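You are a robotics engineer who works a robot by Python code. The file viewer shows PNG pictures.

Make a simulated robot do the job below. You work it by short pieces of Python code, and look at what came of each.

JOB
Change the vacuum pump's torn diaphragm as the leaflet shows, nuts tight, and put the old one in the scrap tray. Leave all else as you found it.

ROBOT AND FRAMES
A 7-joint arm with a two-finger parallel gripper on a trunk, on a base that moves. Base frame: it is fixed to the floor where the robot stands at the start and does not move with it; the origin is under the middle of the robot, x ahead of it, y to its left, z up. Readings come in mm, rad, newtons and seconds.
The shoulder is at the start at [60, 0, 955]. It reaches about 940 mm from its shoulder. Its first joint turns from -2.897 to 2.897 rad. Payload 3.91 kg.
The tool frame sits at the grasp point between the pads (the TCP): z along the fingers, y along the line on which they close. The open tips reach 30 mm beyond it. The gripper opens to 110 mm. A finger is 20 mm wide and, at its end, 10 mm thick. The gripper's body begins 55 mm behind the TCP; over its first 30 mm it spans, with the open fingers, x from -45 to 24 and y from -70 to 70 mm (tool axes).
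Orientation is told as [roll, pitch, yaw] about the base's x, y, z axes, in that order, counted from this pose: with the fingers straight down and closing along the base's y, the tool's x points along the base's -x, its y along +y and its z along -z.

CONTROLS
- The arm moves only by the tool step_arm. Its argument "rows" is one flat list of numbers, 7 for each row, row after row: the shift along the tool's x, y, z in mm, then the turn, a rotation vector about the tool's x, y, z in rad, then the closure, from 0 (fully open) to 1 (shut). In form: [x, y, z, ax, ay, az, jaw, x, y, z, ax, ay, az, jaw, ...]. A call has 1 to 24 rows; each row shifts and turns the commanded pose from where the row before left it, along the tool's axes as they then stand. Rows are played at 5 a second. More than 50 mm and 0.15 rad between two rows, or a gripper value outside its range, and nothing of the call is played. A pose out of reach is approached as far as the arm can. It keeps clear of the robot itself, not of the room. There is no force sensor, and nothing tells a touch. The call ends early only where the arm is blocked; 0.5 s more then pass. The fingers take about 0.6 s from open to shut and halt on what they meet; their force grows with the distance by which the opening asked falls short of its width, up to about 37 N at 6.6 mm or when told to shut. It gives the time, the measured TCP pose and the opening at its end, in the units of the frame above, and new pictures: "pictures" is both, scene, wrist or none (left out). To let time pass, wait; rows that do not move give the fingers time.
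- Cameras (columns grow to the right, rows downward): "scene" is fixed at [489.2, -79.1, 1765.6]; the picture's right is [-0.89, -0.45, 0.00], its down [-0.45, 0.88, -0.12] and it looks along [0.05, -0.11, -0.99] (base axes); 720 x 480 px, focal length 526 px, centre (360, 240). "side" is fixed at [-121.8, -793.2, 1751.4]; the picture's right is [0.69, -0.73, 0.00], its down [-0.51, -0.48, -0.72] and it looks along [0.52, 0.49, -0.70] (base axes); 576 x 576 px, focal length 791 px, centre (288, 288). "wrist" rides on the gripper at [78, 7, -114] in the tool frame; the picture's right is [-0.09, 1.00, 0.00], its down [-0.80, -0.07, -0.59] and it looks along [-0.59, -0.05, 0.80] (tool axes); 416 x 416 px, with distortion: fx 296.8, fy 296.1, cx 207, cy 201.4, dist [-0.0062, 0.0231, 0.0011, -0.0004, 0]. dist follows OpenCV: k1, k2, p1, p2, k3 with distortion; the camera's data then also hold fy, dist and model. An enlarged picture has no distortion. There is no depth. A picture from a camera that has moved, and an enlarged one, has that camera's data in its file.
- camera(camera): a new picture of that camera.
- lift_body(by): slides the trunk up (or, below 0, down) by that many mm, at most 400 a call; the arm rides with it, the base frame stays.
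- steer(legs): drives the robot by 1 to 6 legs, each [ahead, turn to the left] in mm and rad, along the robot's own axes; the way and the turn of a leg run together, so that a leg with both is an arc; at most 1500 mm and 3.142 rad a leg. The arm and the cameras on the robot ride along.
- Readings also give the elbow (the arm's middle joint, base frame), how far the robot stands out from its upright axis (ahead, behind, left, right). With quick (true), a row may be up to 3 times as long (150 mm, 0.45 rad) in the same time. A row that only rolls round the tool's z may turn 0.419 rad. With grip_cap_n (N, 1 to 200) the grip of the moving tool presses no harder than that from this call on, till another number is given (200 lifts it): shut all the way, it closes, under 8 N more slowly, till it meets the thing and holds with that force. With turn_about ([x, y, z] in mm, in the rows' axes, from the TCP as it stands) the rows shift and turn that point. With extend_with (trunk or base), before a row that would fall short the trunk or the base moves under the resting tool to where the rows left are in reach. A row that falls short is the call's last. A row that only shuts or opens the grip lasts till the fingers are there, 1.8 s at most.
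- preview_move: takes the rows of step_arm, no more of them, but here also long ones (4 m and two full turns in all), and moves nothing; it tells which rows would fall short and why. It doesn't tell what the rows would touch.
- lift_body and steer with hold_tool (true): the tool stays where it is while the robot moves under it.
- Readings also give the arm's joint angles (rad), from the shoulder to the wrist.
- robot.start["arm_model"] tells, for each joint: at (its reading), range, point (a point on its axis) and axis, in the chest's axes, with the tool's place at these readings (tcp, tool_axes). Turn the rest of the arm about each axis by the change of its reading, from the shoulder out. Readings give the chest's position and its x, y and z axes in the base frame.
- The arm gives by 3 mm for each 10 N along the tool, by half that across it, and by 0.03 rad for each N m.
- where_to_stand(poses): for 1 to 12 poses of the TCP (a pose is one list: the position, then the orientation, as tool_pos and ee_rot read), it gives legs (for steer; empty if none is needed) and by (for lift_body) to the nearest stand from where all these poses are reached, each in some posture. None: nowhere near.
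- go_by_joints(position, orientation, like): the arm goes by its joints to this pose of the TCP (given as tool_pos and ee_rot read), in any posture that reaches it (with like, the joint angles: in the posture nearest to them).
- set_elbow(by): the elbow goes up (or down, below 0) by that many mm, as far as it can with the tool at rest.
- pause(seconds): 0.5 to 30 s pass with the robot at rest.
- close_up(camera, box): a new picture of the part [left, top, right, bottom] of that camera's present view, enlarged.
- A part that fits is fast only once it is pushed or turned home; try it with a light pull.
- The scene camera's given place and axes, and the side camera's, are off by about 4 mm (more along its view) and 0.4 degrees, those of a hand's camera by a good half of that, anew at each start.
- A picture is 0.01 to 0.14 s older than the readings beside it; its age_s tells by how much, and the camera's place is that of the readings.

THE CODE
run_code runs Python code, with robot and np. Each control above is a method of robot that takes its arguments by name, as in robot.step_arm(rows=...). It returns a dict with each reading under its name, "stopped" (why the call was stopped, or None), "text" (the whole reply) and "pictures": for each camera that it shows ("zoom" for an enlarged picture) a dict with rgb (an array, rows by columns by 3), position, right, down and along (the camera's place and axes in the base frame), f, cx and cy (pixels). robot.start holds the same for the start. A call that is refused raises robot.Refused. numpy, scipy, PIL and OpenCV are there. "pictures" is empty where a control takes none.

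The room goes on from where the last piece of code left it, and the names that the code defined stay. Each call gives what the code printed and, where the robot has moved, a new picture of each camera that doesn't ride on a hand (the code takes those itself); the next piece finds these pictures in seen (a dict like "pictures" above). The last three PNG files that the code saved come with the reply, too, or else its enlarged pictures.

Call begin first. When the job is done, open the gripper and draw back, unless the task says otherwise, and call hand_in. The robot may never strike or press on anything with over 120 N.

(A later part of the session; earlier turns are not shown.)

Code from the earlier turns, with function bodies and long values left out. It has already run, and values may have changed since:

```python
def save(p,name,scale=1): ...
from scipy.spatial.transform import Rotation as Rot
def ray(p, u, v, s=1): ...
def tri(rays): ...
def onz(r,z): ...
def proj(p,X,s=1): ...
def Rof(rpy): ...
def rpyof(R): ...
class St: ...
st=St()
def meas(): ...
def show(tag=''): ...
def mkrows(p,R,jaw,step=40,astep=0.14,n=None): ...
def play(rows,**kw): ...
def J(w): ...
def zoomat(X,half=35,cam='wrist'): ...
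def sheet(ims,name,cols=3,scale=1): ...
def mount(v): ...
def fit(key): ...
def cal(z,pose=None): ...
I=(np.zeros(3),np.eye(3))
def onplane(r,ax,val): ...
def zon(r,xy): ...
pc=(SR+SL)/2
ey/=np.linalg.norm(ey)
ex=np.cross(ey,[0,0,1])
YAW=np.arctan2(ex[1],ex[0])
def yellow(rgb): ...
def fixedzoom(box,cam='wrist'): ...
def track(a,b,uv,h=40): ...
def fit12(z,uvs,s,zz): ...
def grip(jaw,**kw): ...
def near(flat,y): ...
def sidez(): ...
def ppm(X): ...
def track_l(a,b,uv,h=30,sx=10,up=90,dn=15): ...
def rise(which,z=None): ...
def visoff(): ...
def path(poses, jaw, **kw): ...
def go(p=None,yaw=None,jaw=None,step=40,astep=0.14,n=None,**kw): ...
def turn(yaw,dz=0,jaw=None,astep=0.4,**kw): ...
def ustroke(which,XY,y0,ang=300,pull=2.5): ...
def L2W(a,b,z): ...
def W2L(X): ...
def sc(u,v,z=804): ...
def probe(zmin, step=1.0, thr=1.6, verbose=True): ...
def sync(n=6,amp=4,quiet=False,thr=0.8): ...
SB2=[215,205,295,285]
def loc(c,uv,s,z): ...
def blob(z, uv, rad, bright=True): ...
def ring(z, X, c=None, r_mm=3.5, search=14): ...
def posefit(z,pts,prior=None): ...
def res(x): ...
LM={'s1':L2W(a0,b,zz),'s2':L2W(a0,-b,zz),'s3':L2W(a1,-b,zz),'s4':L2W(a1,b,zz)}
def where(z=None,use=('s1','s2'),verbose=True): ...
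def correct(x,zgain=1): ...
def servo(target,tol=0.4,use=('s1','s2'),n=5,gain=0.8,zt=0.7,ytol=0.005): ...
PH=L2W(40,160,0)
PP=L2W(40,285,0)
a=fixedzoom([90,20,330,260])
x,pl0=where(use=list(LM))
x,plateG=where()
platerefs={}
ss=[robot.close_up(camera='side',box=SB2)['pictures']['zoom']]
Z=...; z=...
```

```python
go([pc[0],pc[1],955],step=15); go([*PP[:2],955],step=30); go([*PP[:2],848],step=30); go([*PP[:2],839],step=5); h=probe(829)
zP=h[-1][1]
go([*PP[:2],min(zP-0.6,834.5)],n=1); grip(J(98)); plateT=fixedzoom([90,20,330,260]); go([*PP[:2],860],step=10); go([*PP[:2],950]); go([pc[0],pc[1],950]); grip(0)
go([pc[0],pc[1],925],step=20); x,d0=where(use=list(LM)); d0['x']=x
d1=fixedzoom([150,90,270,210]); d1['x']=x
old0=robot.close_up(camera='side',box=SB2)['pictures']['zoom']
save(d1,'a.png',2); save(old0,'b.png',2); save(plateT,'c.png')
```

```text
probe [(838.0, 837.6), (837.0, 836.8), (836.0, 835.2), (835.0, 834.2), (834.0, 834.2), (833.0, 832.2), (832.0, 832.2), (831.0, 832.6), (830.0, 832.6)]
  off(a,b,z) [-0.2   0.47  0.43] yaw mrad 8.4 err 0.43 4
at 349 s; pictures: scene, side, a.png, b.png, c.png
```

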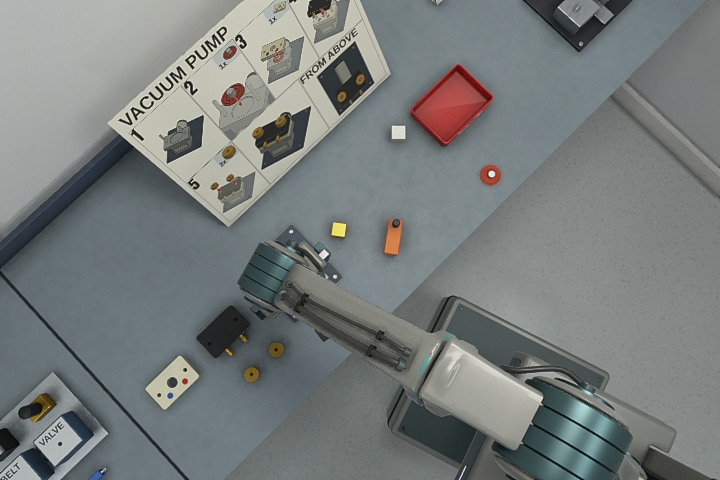

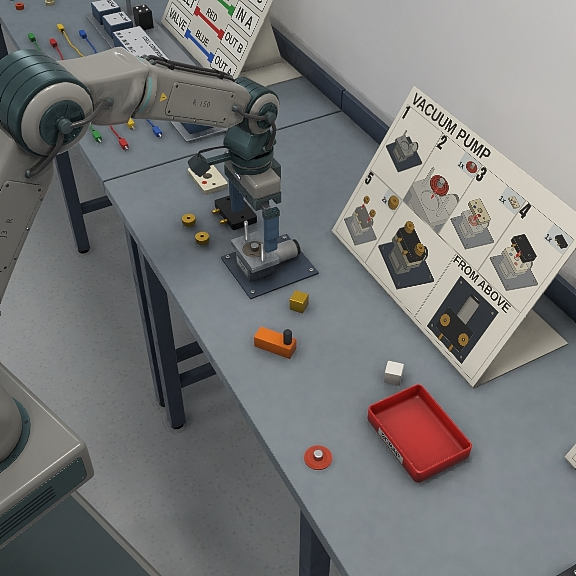

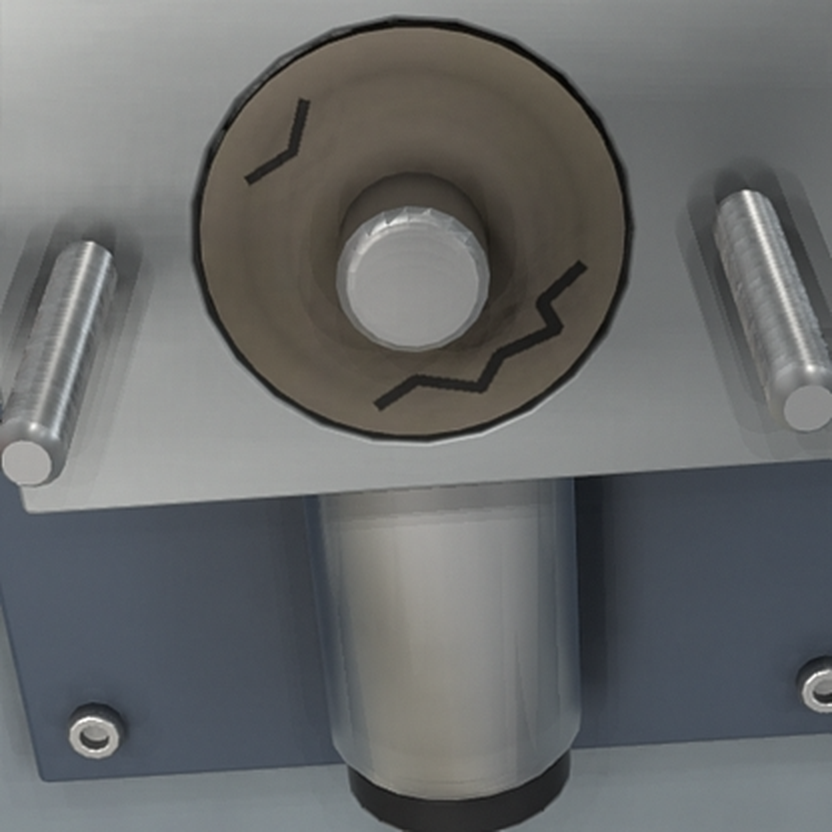

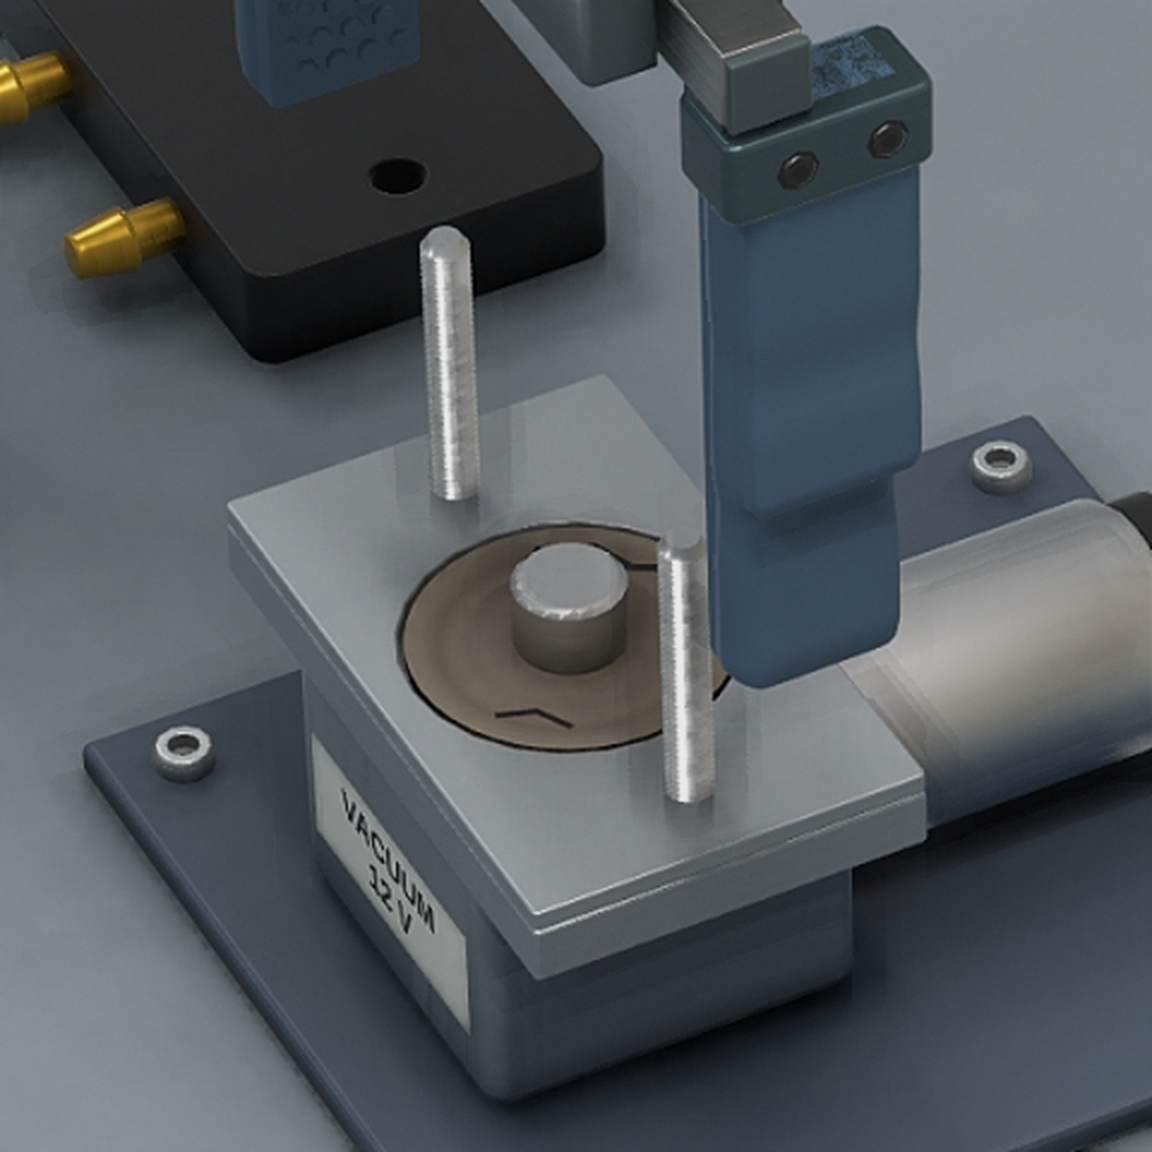

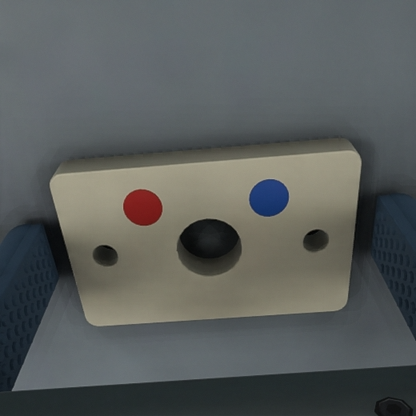

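```python
def calx(z,x):
    p,R=z['cmd']; return cal(z,(p+x[:3],Rot.from_rotvec([0,0,x[3]]).as_matrix()@R))
c=calx(d1,d1['x'])
def circ(c,uvs,s,z):
    P=np.array([onz(ray(c,u,v,s),z)[:2] for u,v in uvs]); A=np.c_[2*P,np.ones(len(P))]; k=np.linalg.lstsq(A,(P**2).sum(1),rcond=None)[0]
    return np.r_[k[:2],z],np.sqrt(k[2]+k[:2]@k[:2])
for zz in (854.5,855.5):
    cc,r=circ(c,[(410,16),(191,232),(635,225),(415,443),(255,82),(570,75),(258,382),(570,375)],2,zz); print('recess',W2L(cc),r)
cc,r=circ(c,[(410,27),(201,232),(625,225),(415,436)],2,854.5); print('disc',W2L(cc),r)
print('boss top',zon(ray(c,413,279,2),pc)); cc,r=circ(c,[(413,206),(336,280),(490,277),(413,351)],2,863); print(W2L(cc),r)
Y90=YAW+np.pi/2
grip(J(30)); go([pc[0],pc[1],935]); turn(Y90); go([pc[0],pc[1],910],step=15); a=fixedzoom([90,20,330,260]); show()
save(a,'a.png',2); save(robot.close_up(camera='side',box=SB2)['pictures']['zoom'],'b.png',2)
```

```text
recess [ -0.01  -0.05 854.5 ] 20.962568278254988
recess [ -0.41  -0.02 855.5 ] 20.84955450506383
disc [  0.17  -0.05 854.5 ] 20.110961968595927
boss top (array([589.51, -54.54, 863.03]), np.float64(0.03545404153868667))
[  0.12  -0.05 863.  ] 7.0176060485551375
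 t 352.6 pos [591.1 -55.7 910.5] rot [0.0, 0.001, 1.255] w 30.2 cmd [589.51 -54.46 910.01] q [ 0.48  0.56  0.53  1.63 -0.32  1.04 -1.11] stop None
at 353 s; pictures: scene, side, a.png, b.png
```

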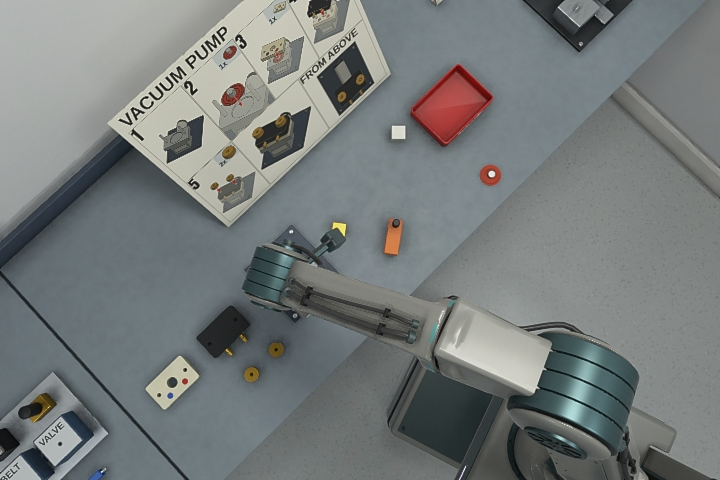

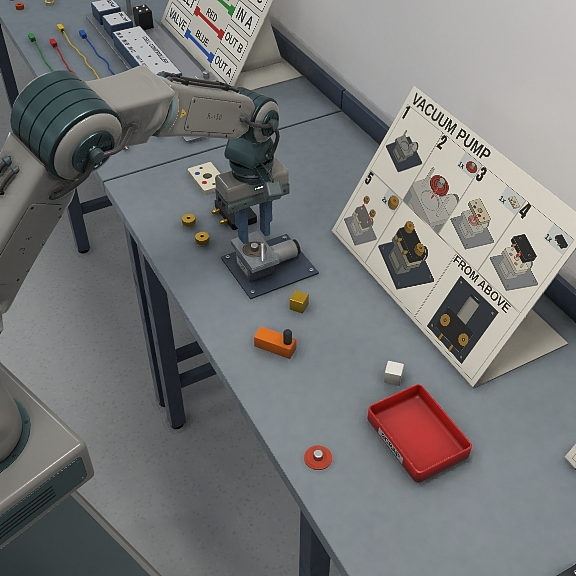

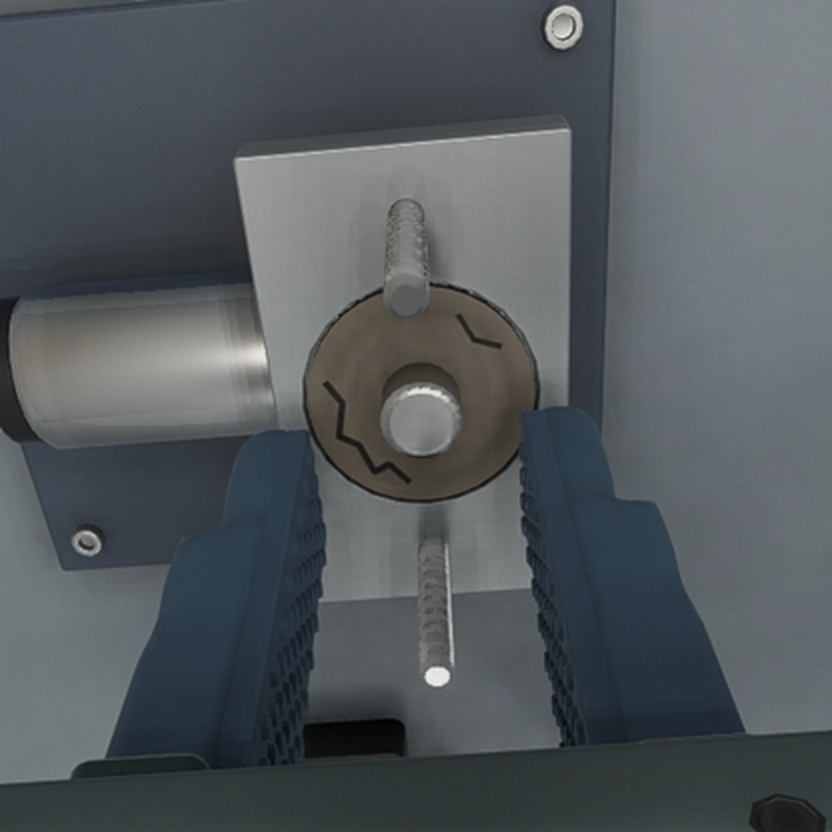

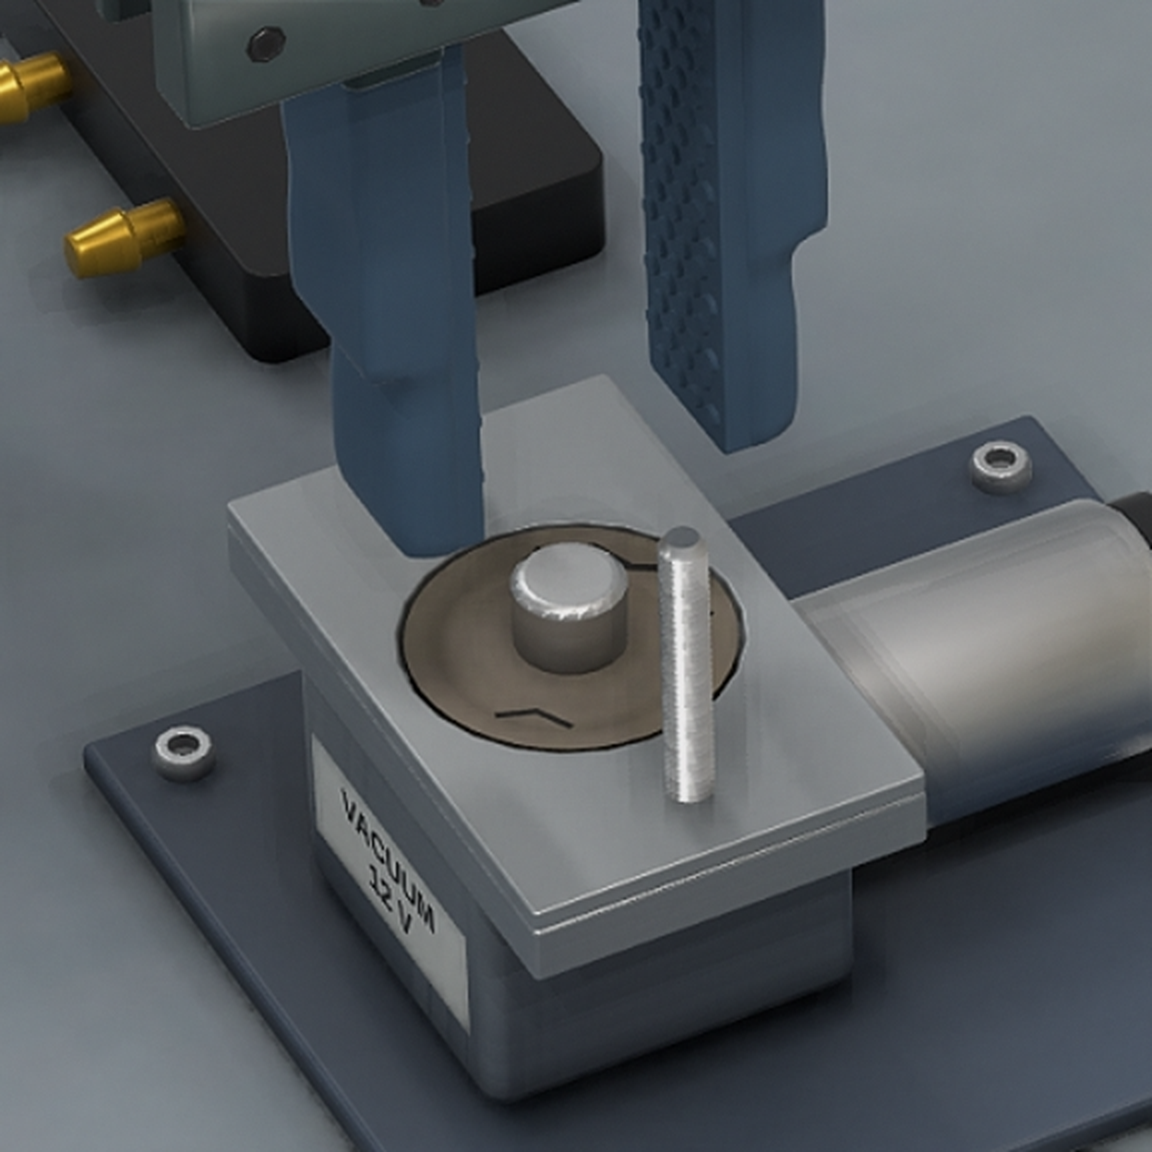

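```python
BOX=[90,20,330,260]
def where(z=None,use=('s1','s2'),verbose=True):
    z=z or fixedzoom(BOX); pts=[]
    for n in use:
        uv,sc_=ring(z,LM[n]); 
        if sc_>12: pts.append((LM[n],uv))
    x,e=posefit(z,pts)
    if verbose: print('  off(a,b,z)',np.array([x[:3]@ex,x[:3]@ey,x[2]]),'yaw mrad',round(x[3]*1000,1),'err',round(e,2),len(pts))
    return x,z
BOX=[90,0,330,240]
go([pc[0],pc[1],890],step=10); where(use=('s2','s4')); go([pc[0],pc[1],884],step=3); x,z=where(use=('s2','s4'))
s_a=robot.close_up(camera='side',box=SB2)['pictures']['zoom']
grip(1,grip_cap_n=25); show(); x,oldG=where(use=('s2','s4')); oldG['x']=x; oldG2=fixedzoom([150,100,270,220])
s_b=robot.close_up(camera='side',box=SB2)['pictures']['zoom']
go([pc[0],pc[1],892],step=2); x,z2_=where(use=('s2','s4')); s_c=robot.close_up(camera='side',box=SB2)['pictures']['zoom']; show()
sheet([z,oldG,z2_],'a.png',3,1.1); sheet([s_a,s_b,s_c],'b.png',3,0.8)
```

```text
off(a,b,z) [ 0.99 -0.51 -1.16] yaw mrad 1.5 err 0.06 2
  off(a,b,z) [ 1.07 -0.67 -1.14] yaw mrad 2.3 err 0.06 2
 t 356.2 pos [589.8 -56.5 883.2] rot [0.002, 0.003, 1.255] w 12.9 cmd [589.5  -54.46 884.01] q [ 0.47  0.59  0.51  1.66 -0.34  0.99 -1.1 ] stop None
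  off(a,b,z) [ 0.96 -0.73 -1.28] yaw mrad 2.3 err 0.06 2
  off(a,b,z) [ 0.88  0.12 -0.83] yaw mrad 2.6 err 0.04 2
 t 357.3 pos [590.8 -56.6 893.5] rot [0.0, 0.001, 1.255] w 12.9 cmd [589.5  -54.46 892.01] q [ 0.47  0.58  0.52  1.65 -0.33  1.   -1.1 ] stop None
at 357 s; pictures: scene, side, a.png, b.png
```

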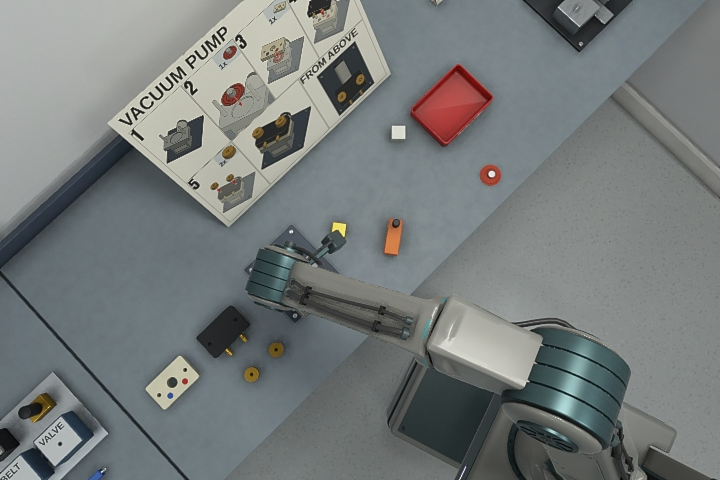

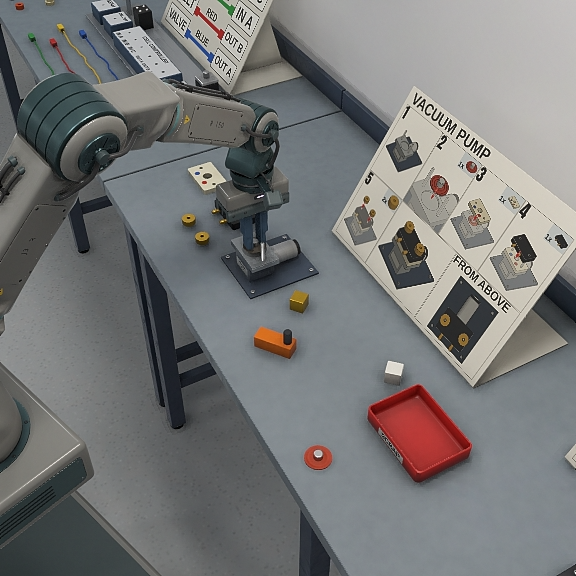

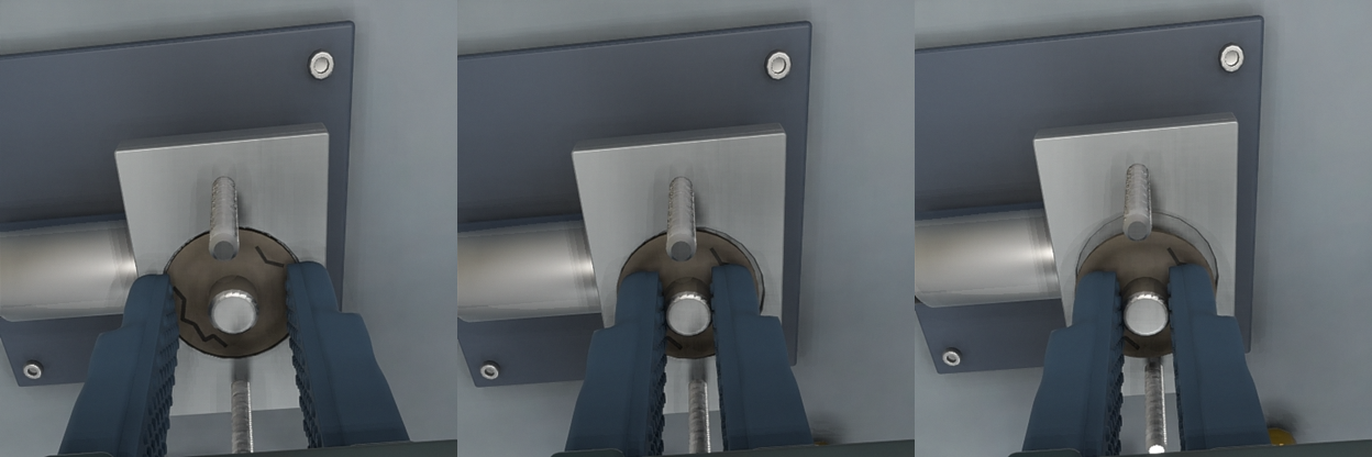

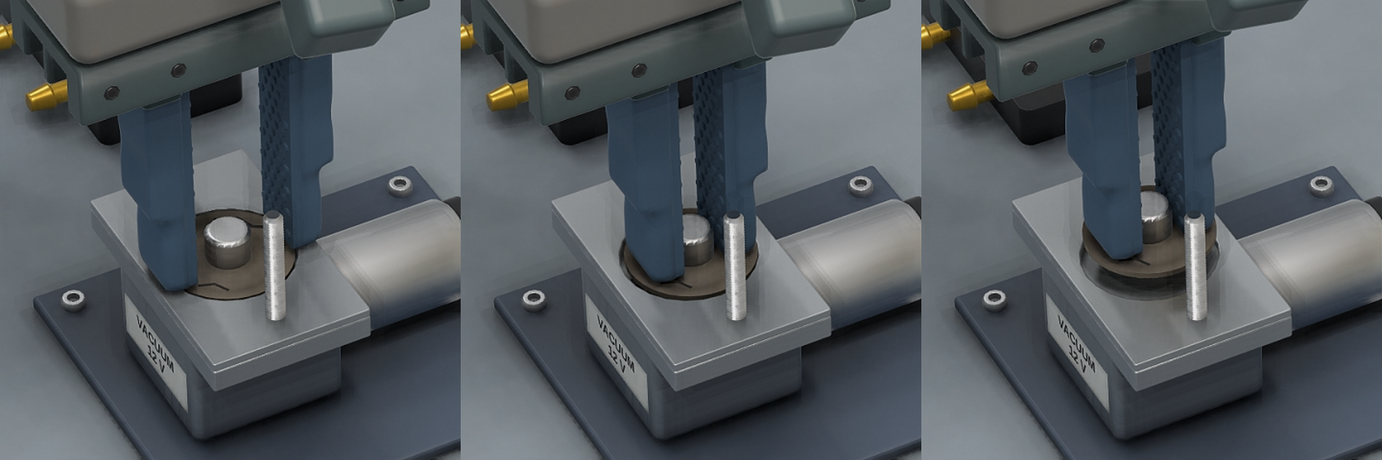

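```python
go([pc[0],pc[1],930],step=8); go([pc[0],pc[1],960]); turn(YAW)
TR=L2W(42,-435,0)
go([*TR[:2],960],step=35); go([*TR[:2],900],step=25); show()
a=fixedzoom([60,0,360,300]); save(a,'a.png',2); save(zoomat(np.r_[TR[:2],830],70,'side'),'b.png',1.5)
print(proj(cal(a),np.r_[TR[:2],806],2))
```

```text
t 365.4 pos [ 495.  -481.3  901. ] rot [-0.003, -0.003, -0.317] w 12.9 cmd [ 492.34 -480.55  899.96] q [ 0.89  0.83  0.1   1.08 -0.08  1.23 -0.47] stop None
[416.49 310.77]
at 365 s; pictures: scene, side, a.png, b.png
```

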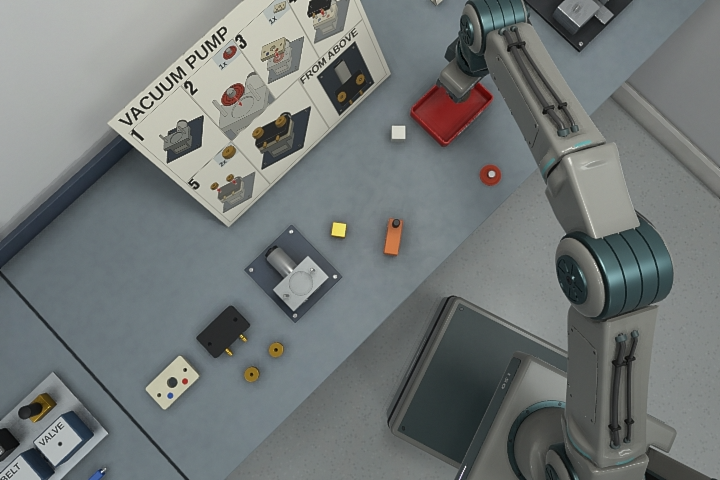

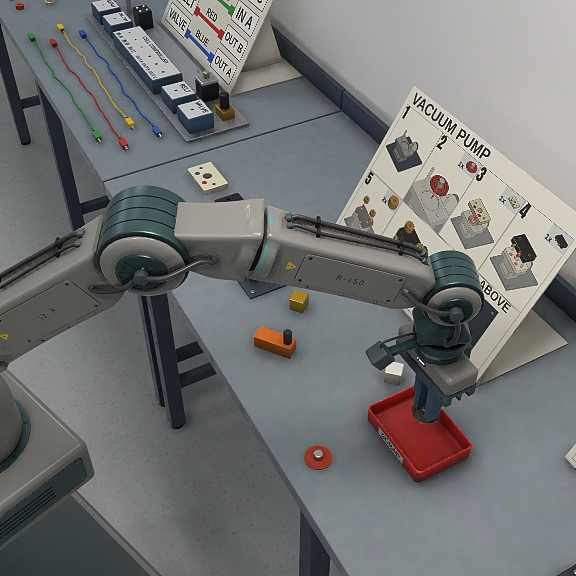

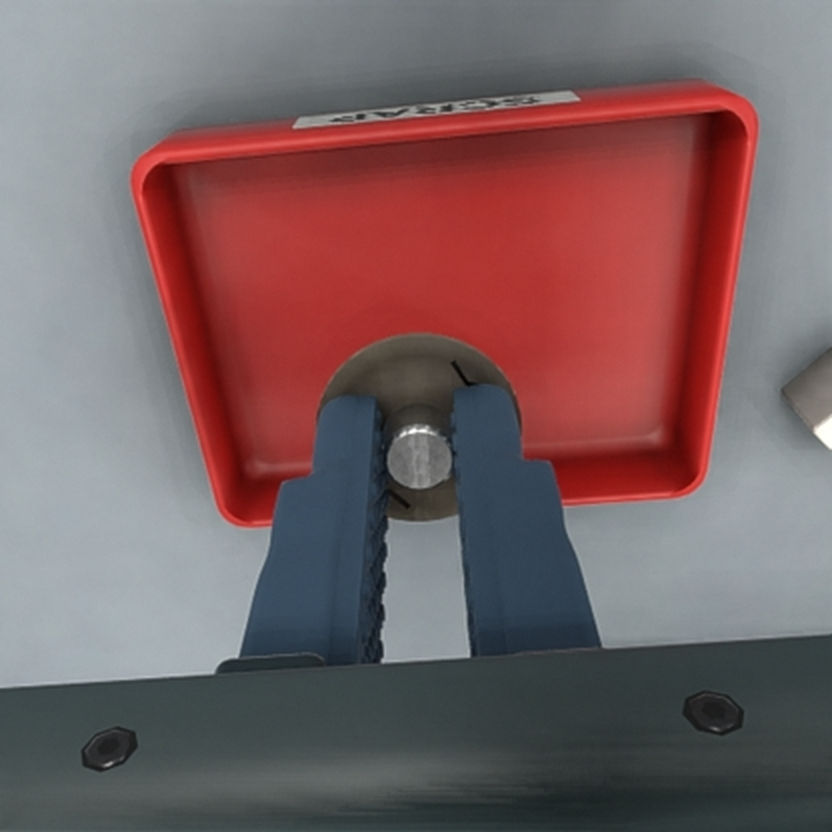

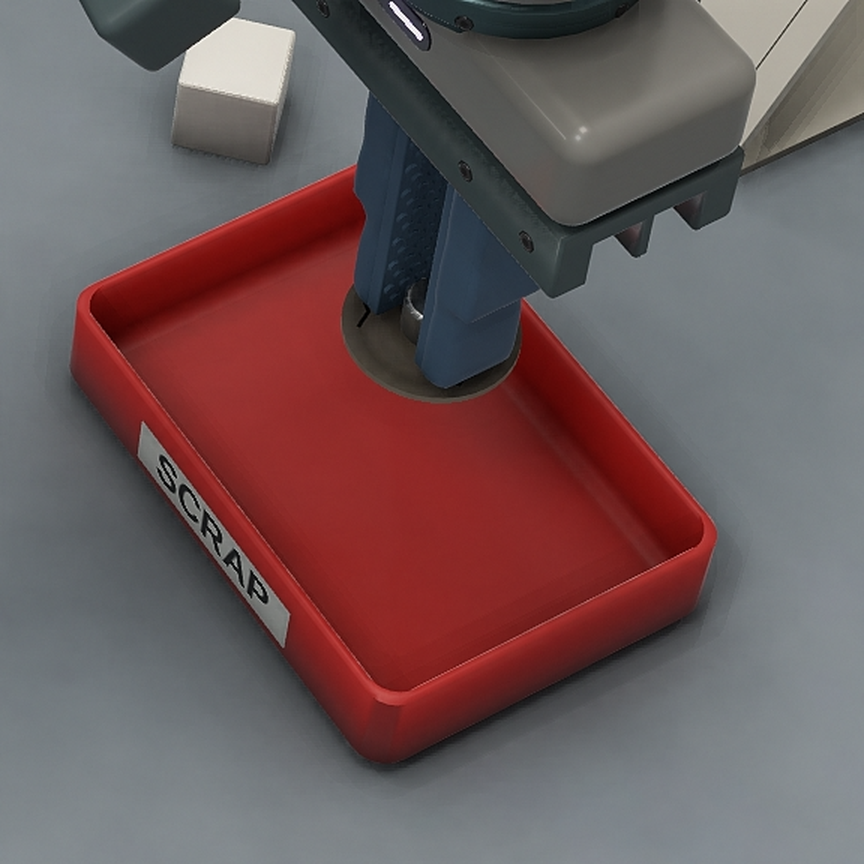

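```python
TR=L2W(38,-428,0)
go([*TR[:2],850],step=20); go([*TR[:2],843],step=5); h=probe(831); zc=h[-1][1]
go([*TR[:2],zc],n=1); grip(J(30)); a=fixedzoom([60,0,360,300]); go([*TR[:2],870],step=10); go([*TR[:2],910]); b=fixedzoom([60,0,360,300])
DN=L2W(-97,-389,0)
go([*DN[:2],910]); go([*DN[:2],870],step=20); sync(4); 
n0=fixedzoom([150,70,270,190]); sheet([a,b],'a.png',2,1.5); save(n0,'b.png',2); show()
```

```text
probe [(842.0, 842.0), (841.0, 840.2), (840.0, 840.2), (839.0, 839.2), (838.0, 838.6), (837.0, 837.0), (836.0, 836.8), (835.0, 836.8), (834.0, 836.6)]
sync [ 2.36 -1.77 -0.31] sd [0.84 0.22 0.45] rot [-0.05  1.14  5.31]
 t 380.3 pos [ 376.6 -393.5  869.4] rot [-0.004, -0.001, -0.315] w 29.7 cmd [ 374.9  -393.11  870.01] q [ 0.98  0.49  0.11  1.78 -0.07  0.87 -0.52] stop None
at 380 s; pictures: scene, side, a.png, b.png
```

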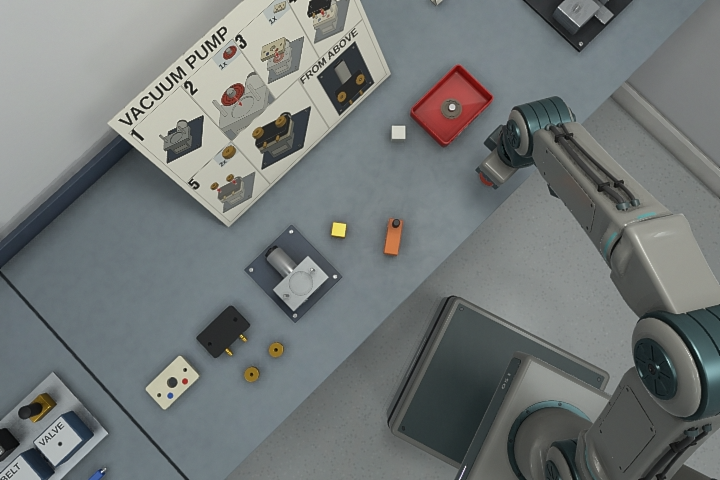

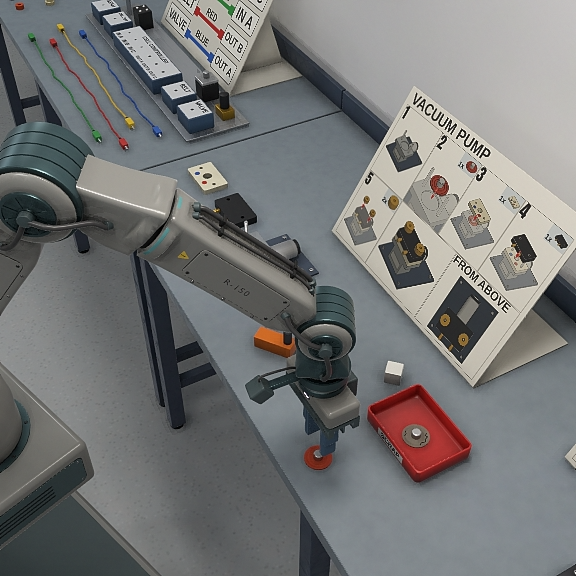

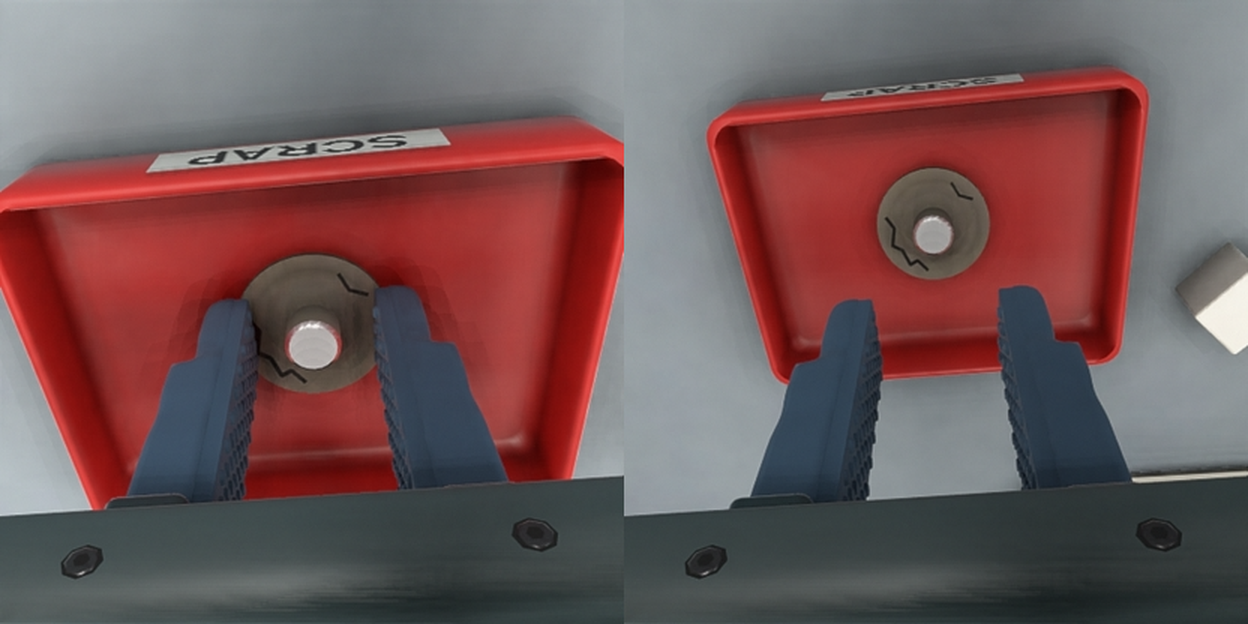

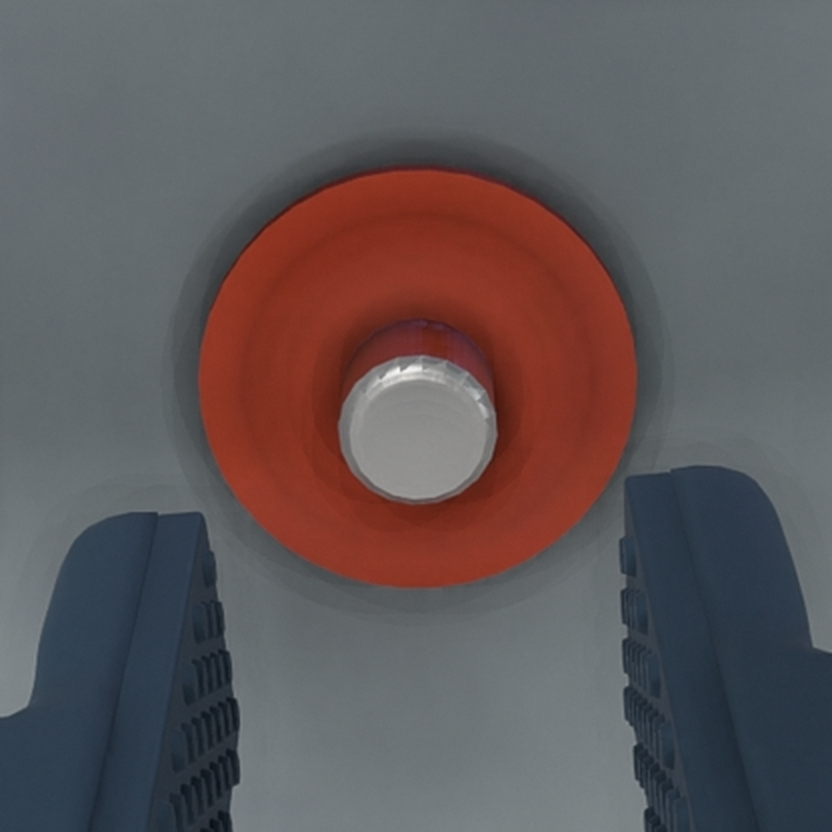

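```python
def redmask(rgb):
    f=rgb.astype(float); return (f[...,0]>1.6*f[...,1])&(f[...,0]>60)
c=cal(n0)
for zz in (805,806,807):
    cc,r=circ(c,[(418,170),(199,378),(637,372),(420,588)],2,zz); print(W2L(cc),r)
cb,r=circ(c,[(418,355),(338,430),(497,428),(418,504)],2,814.6); print(W2L(cb),r)
cc,r=circ(c,[(418,170),(199,378),(637,372),(420,588)],2,806)
DN=cc
go([*DN[:2],845],step=12); go([*DN[:2],835.2],step=4); show()
a=fixedzoom([150,100,270,220]); sheet([a,oldG2],'a.png',2,1.6); save(zoomat(st.p-[0,0,20],30,'side'),'b.png',1.5)
```

```text
[ -98.06 -388.98  805.  ] 20.101289142479516
[ -98.48 -388.95  806.  ] 19.989345772191726
[ -98.89 -388.92  807.  ] 19.87740240191113
[ -98.45 -389.01  814.6 ] 6.986393530643526
 t 382.4 pos [ 373.1 -392.1  837. ] rot [-0.004, -0.003, -0.315] w 29.7 cmd [ 373.46 -392.64  835.21] q [ 0.97  0.54  0.1   1.82 -0.07  0.79 -0.52] stop None
at 382 s; pictures: scene, side, a.png, b.png
```

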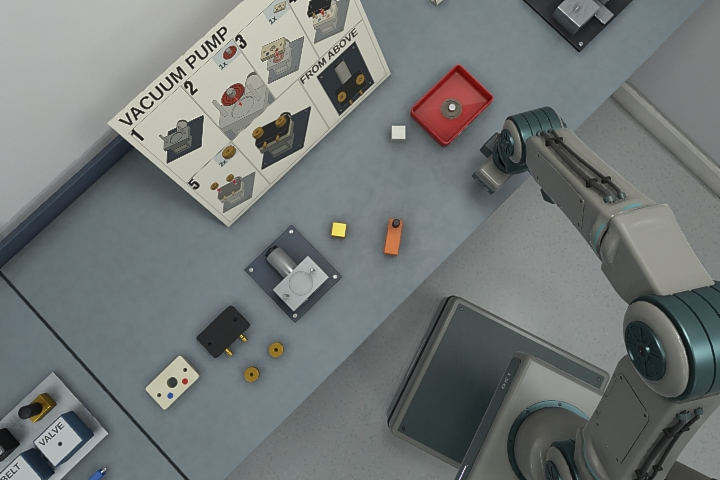

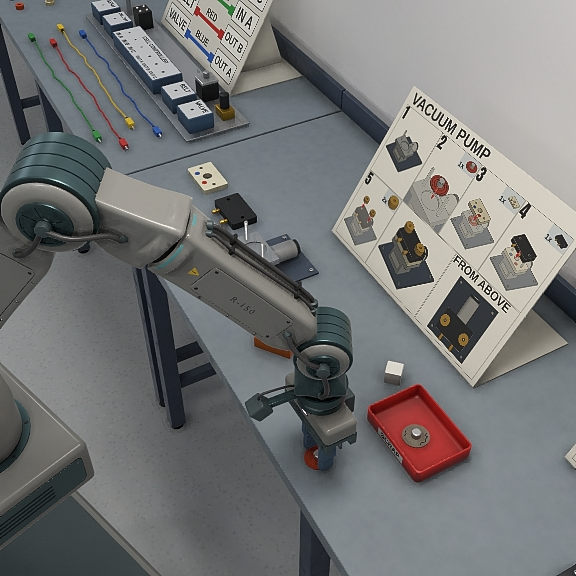

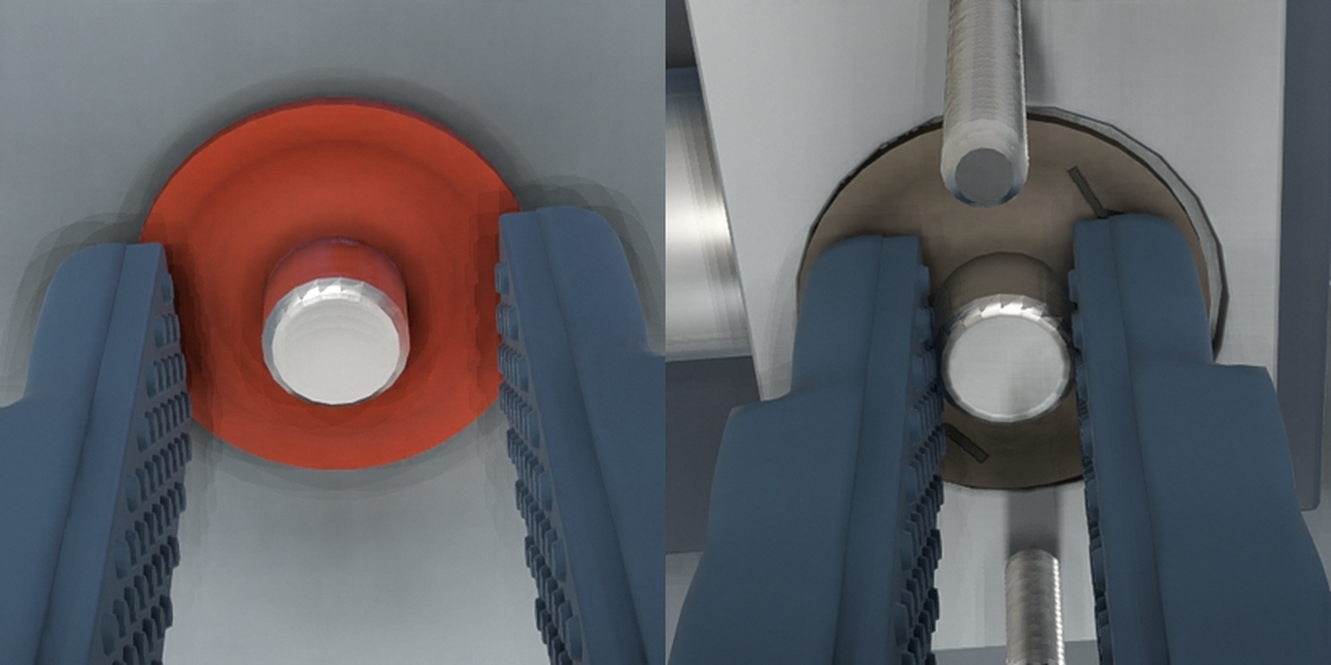

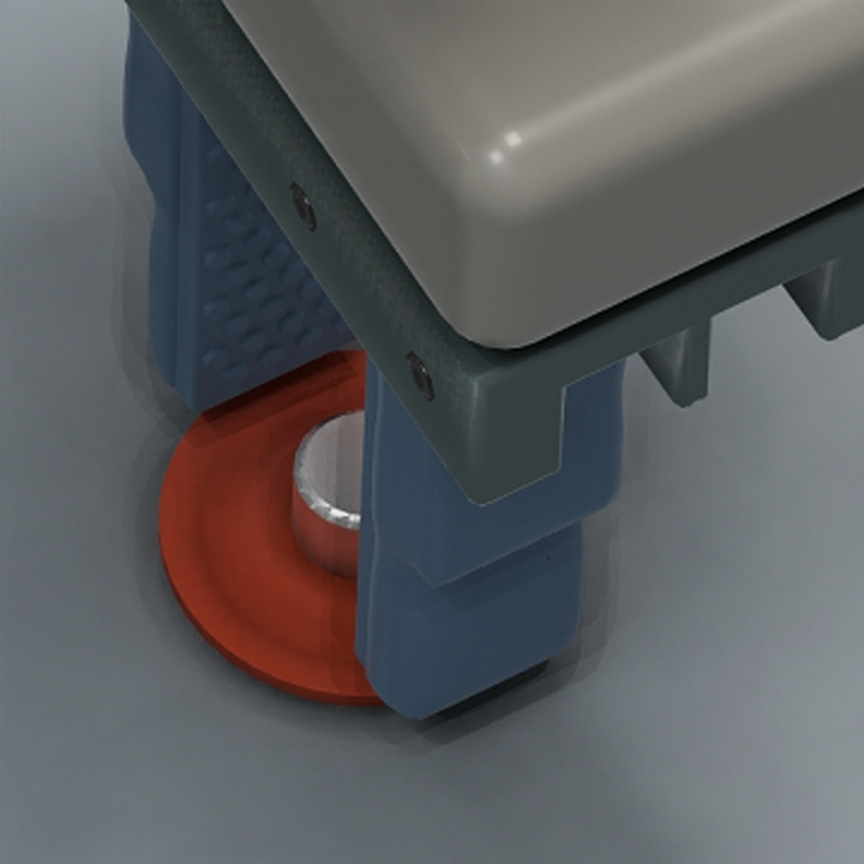

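```python
go(st.p+[0,0,-0.6]-0.4*ex-0.4*ey,n=1); grip(1,grip_cap_n=25); show(); a=fixedzoom([150,100,270,220])
go(st.p+[0,0,12],step=4); go([*DN[:2],900],step=25); newG=fixedzoom([150,100,270,220]); show()
sheet([a,newG],'a.png',2,1.6); save(zoomat(st.p-[0,0,20],30,'side'),'b.png',1.5)
```

```text
t 384.6 pos [ 373.4 -393.   836.1] rot [-0.002, -0.001, -0.315] w 12.5 cmd [ 372.96 -392.9   834.61] q [ 0.97  0.54  0.1   1.81 -0.07  0.78 -0.52] stop None
 t 386.6 pos [ 373.4 -393.9  900. ] rot [-0.004, -0.003, -0.315] w 12.5 cmd [ 373.49 -392.64  900.01] q [ 0.98  0.45  0.1   1.76 -0.06  0.94 -0.53] stop None
at 387 s; pictures: scene, side, a.png, b.png
```

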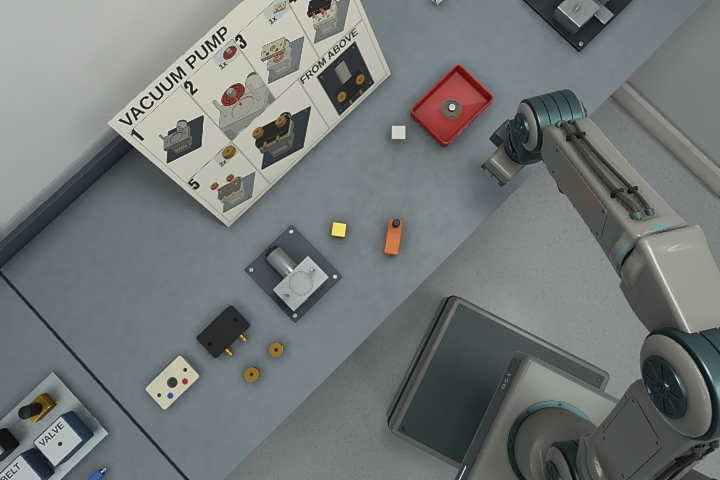

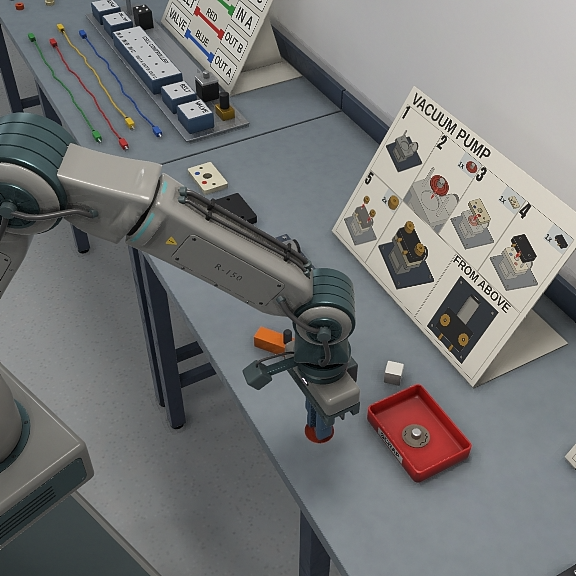

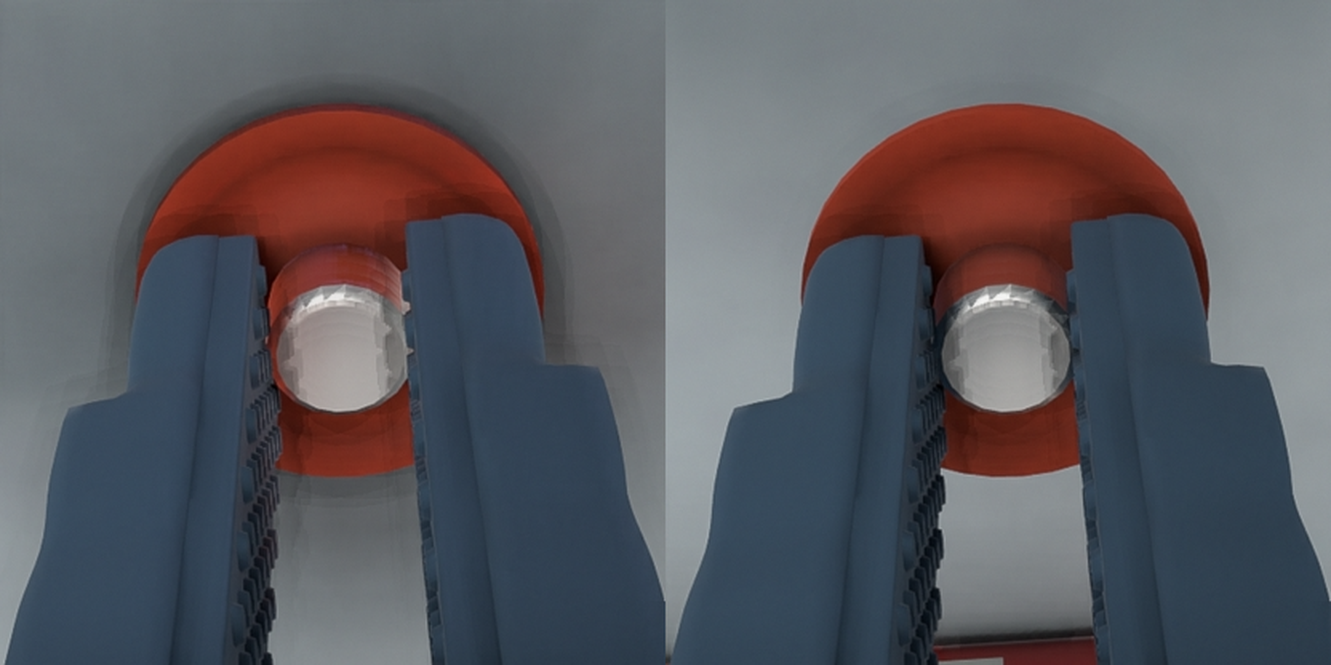

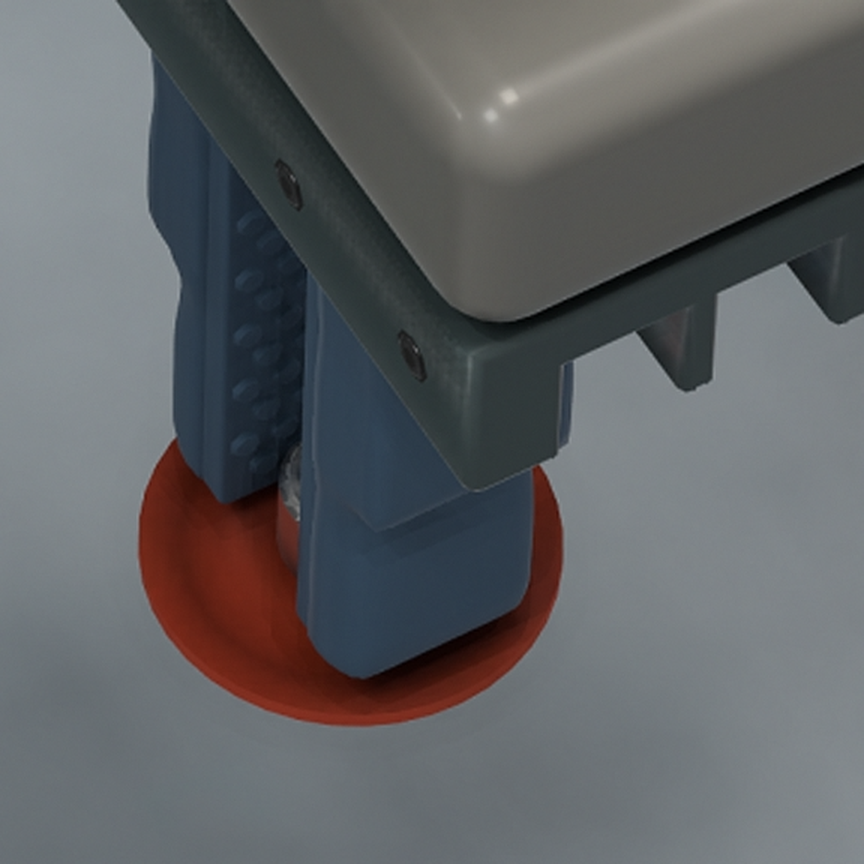

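```python
F=cal(a,I)
for zz in (28,29,30):
    cc,r=circ(F,[(340,111),(340,477),(137,280),(544,280),(200,160),(478,155)],1.6,zz); print(cc,r)
print('boss',circ(F,[(341,284),(341,412),(272,348),(410,346)],1.6,20.5))
din,_=circ(F,[(340,111),(340,477),(137,280),(544,280),(200,160),(478,155)],1.6,29)
go([*DN[:2],960]); go([pc[0],pc[1],960],step=35); turn(Y90); sync(4)
Rw=Rof([0,0,Y90]); tgt=pc-Rw@np.r_[din[:2],0]; print(W2L(tgt))
go([*tgt[:2],930],step=15); x,z=where(use=('s2','s4')); correct(x*0.8); go([*tgt[:2],930],n=1)
go([*tgt[:2],900],step=8); where(use=('s2','s4')); go([*tgt[:2],889],step=4)
x,z=servo([*tgt[:2],889],use=('s2','s4'),tol=0.35,gain=0.5,n=6,ytol=0.02)
b=fixedzoom([150,100,270,220]); save(b,'a.png',2); SB3=[235,230,275,270]; save(robot.close_up(camera='side',box=SB3)['pictures']['zoom'],'b.png',1.5)
```

```text
[ 0.1   0.43 28.  ] 19.817483600004675
[-0.43  0.39 29.  ] 19.956530051760662
[-0.96  0.36 30.  ] 20.095576503516625
boss (array([-0.41,  0.4 , 20.5 ]), np.float64(6.641860754550437))
sync [-1.14  1.71  0.39] sd [0.66 0.33 0.75] rot [ 4.38 -1.38  0.31]
[  0.39  -0.43 894.08]
  off(a,b,z) [-0.12  0.61 -1.02] yaw mrad 7.2 err 0.05 2
  off(a,b,z) [ 0.51 -0.94  1.21] yaw mrad -0.9 err 0.06 2
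  off(a,b,z) [ 0.5  -0.89  0.85] yaw mrad -1.7 err 0.04 2
  off(a,b,z) [-0.06 -0.19  0.46] yaw mrad -0.9 err 0.02 2
at 399 s; pictures: scene, side, a.png, b.png
```

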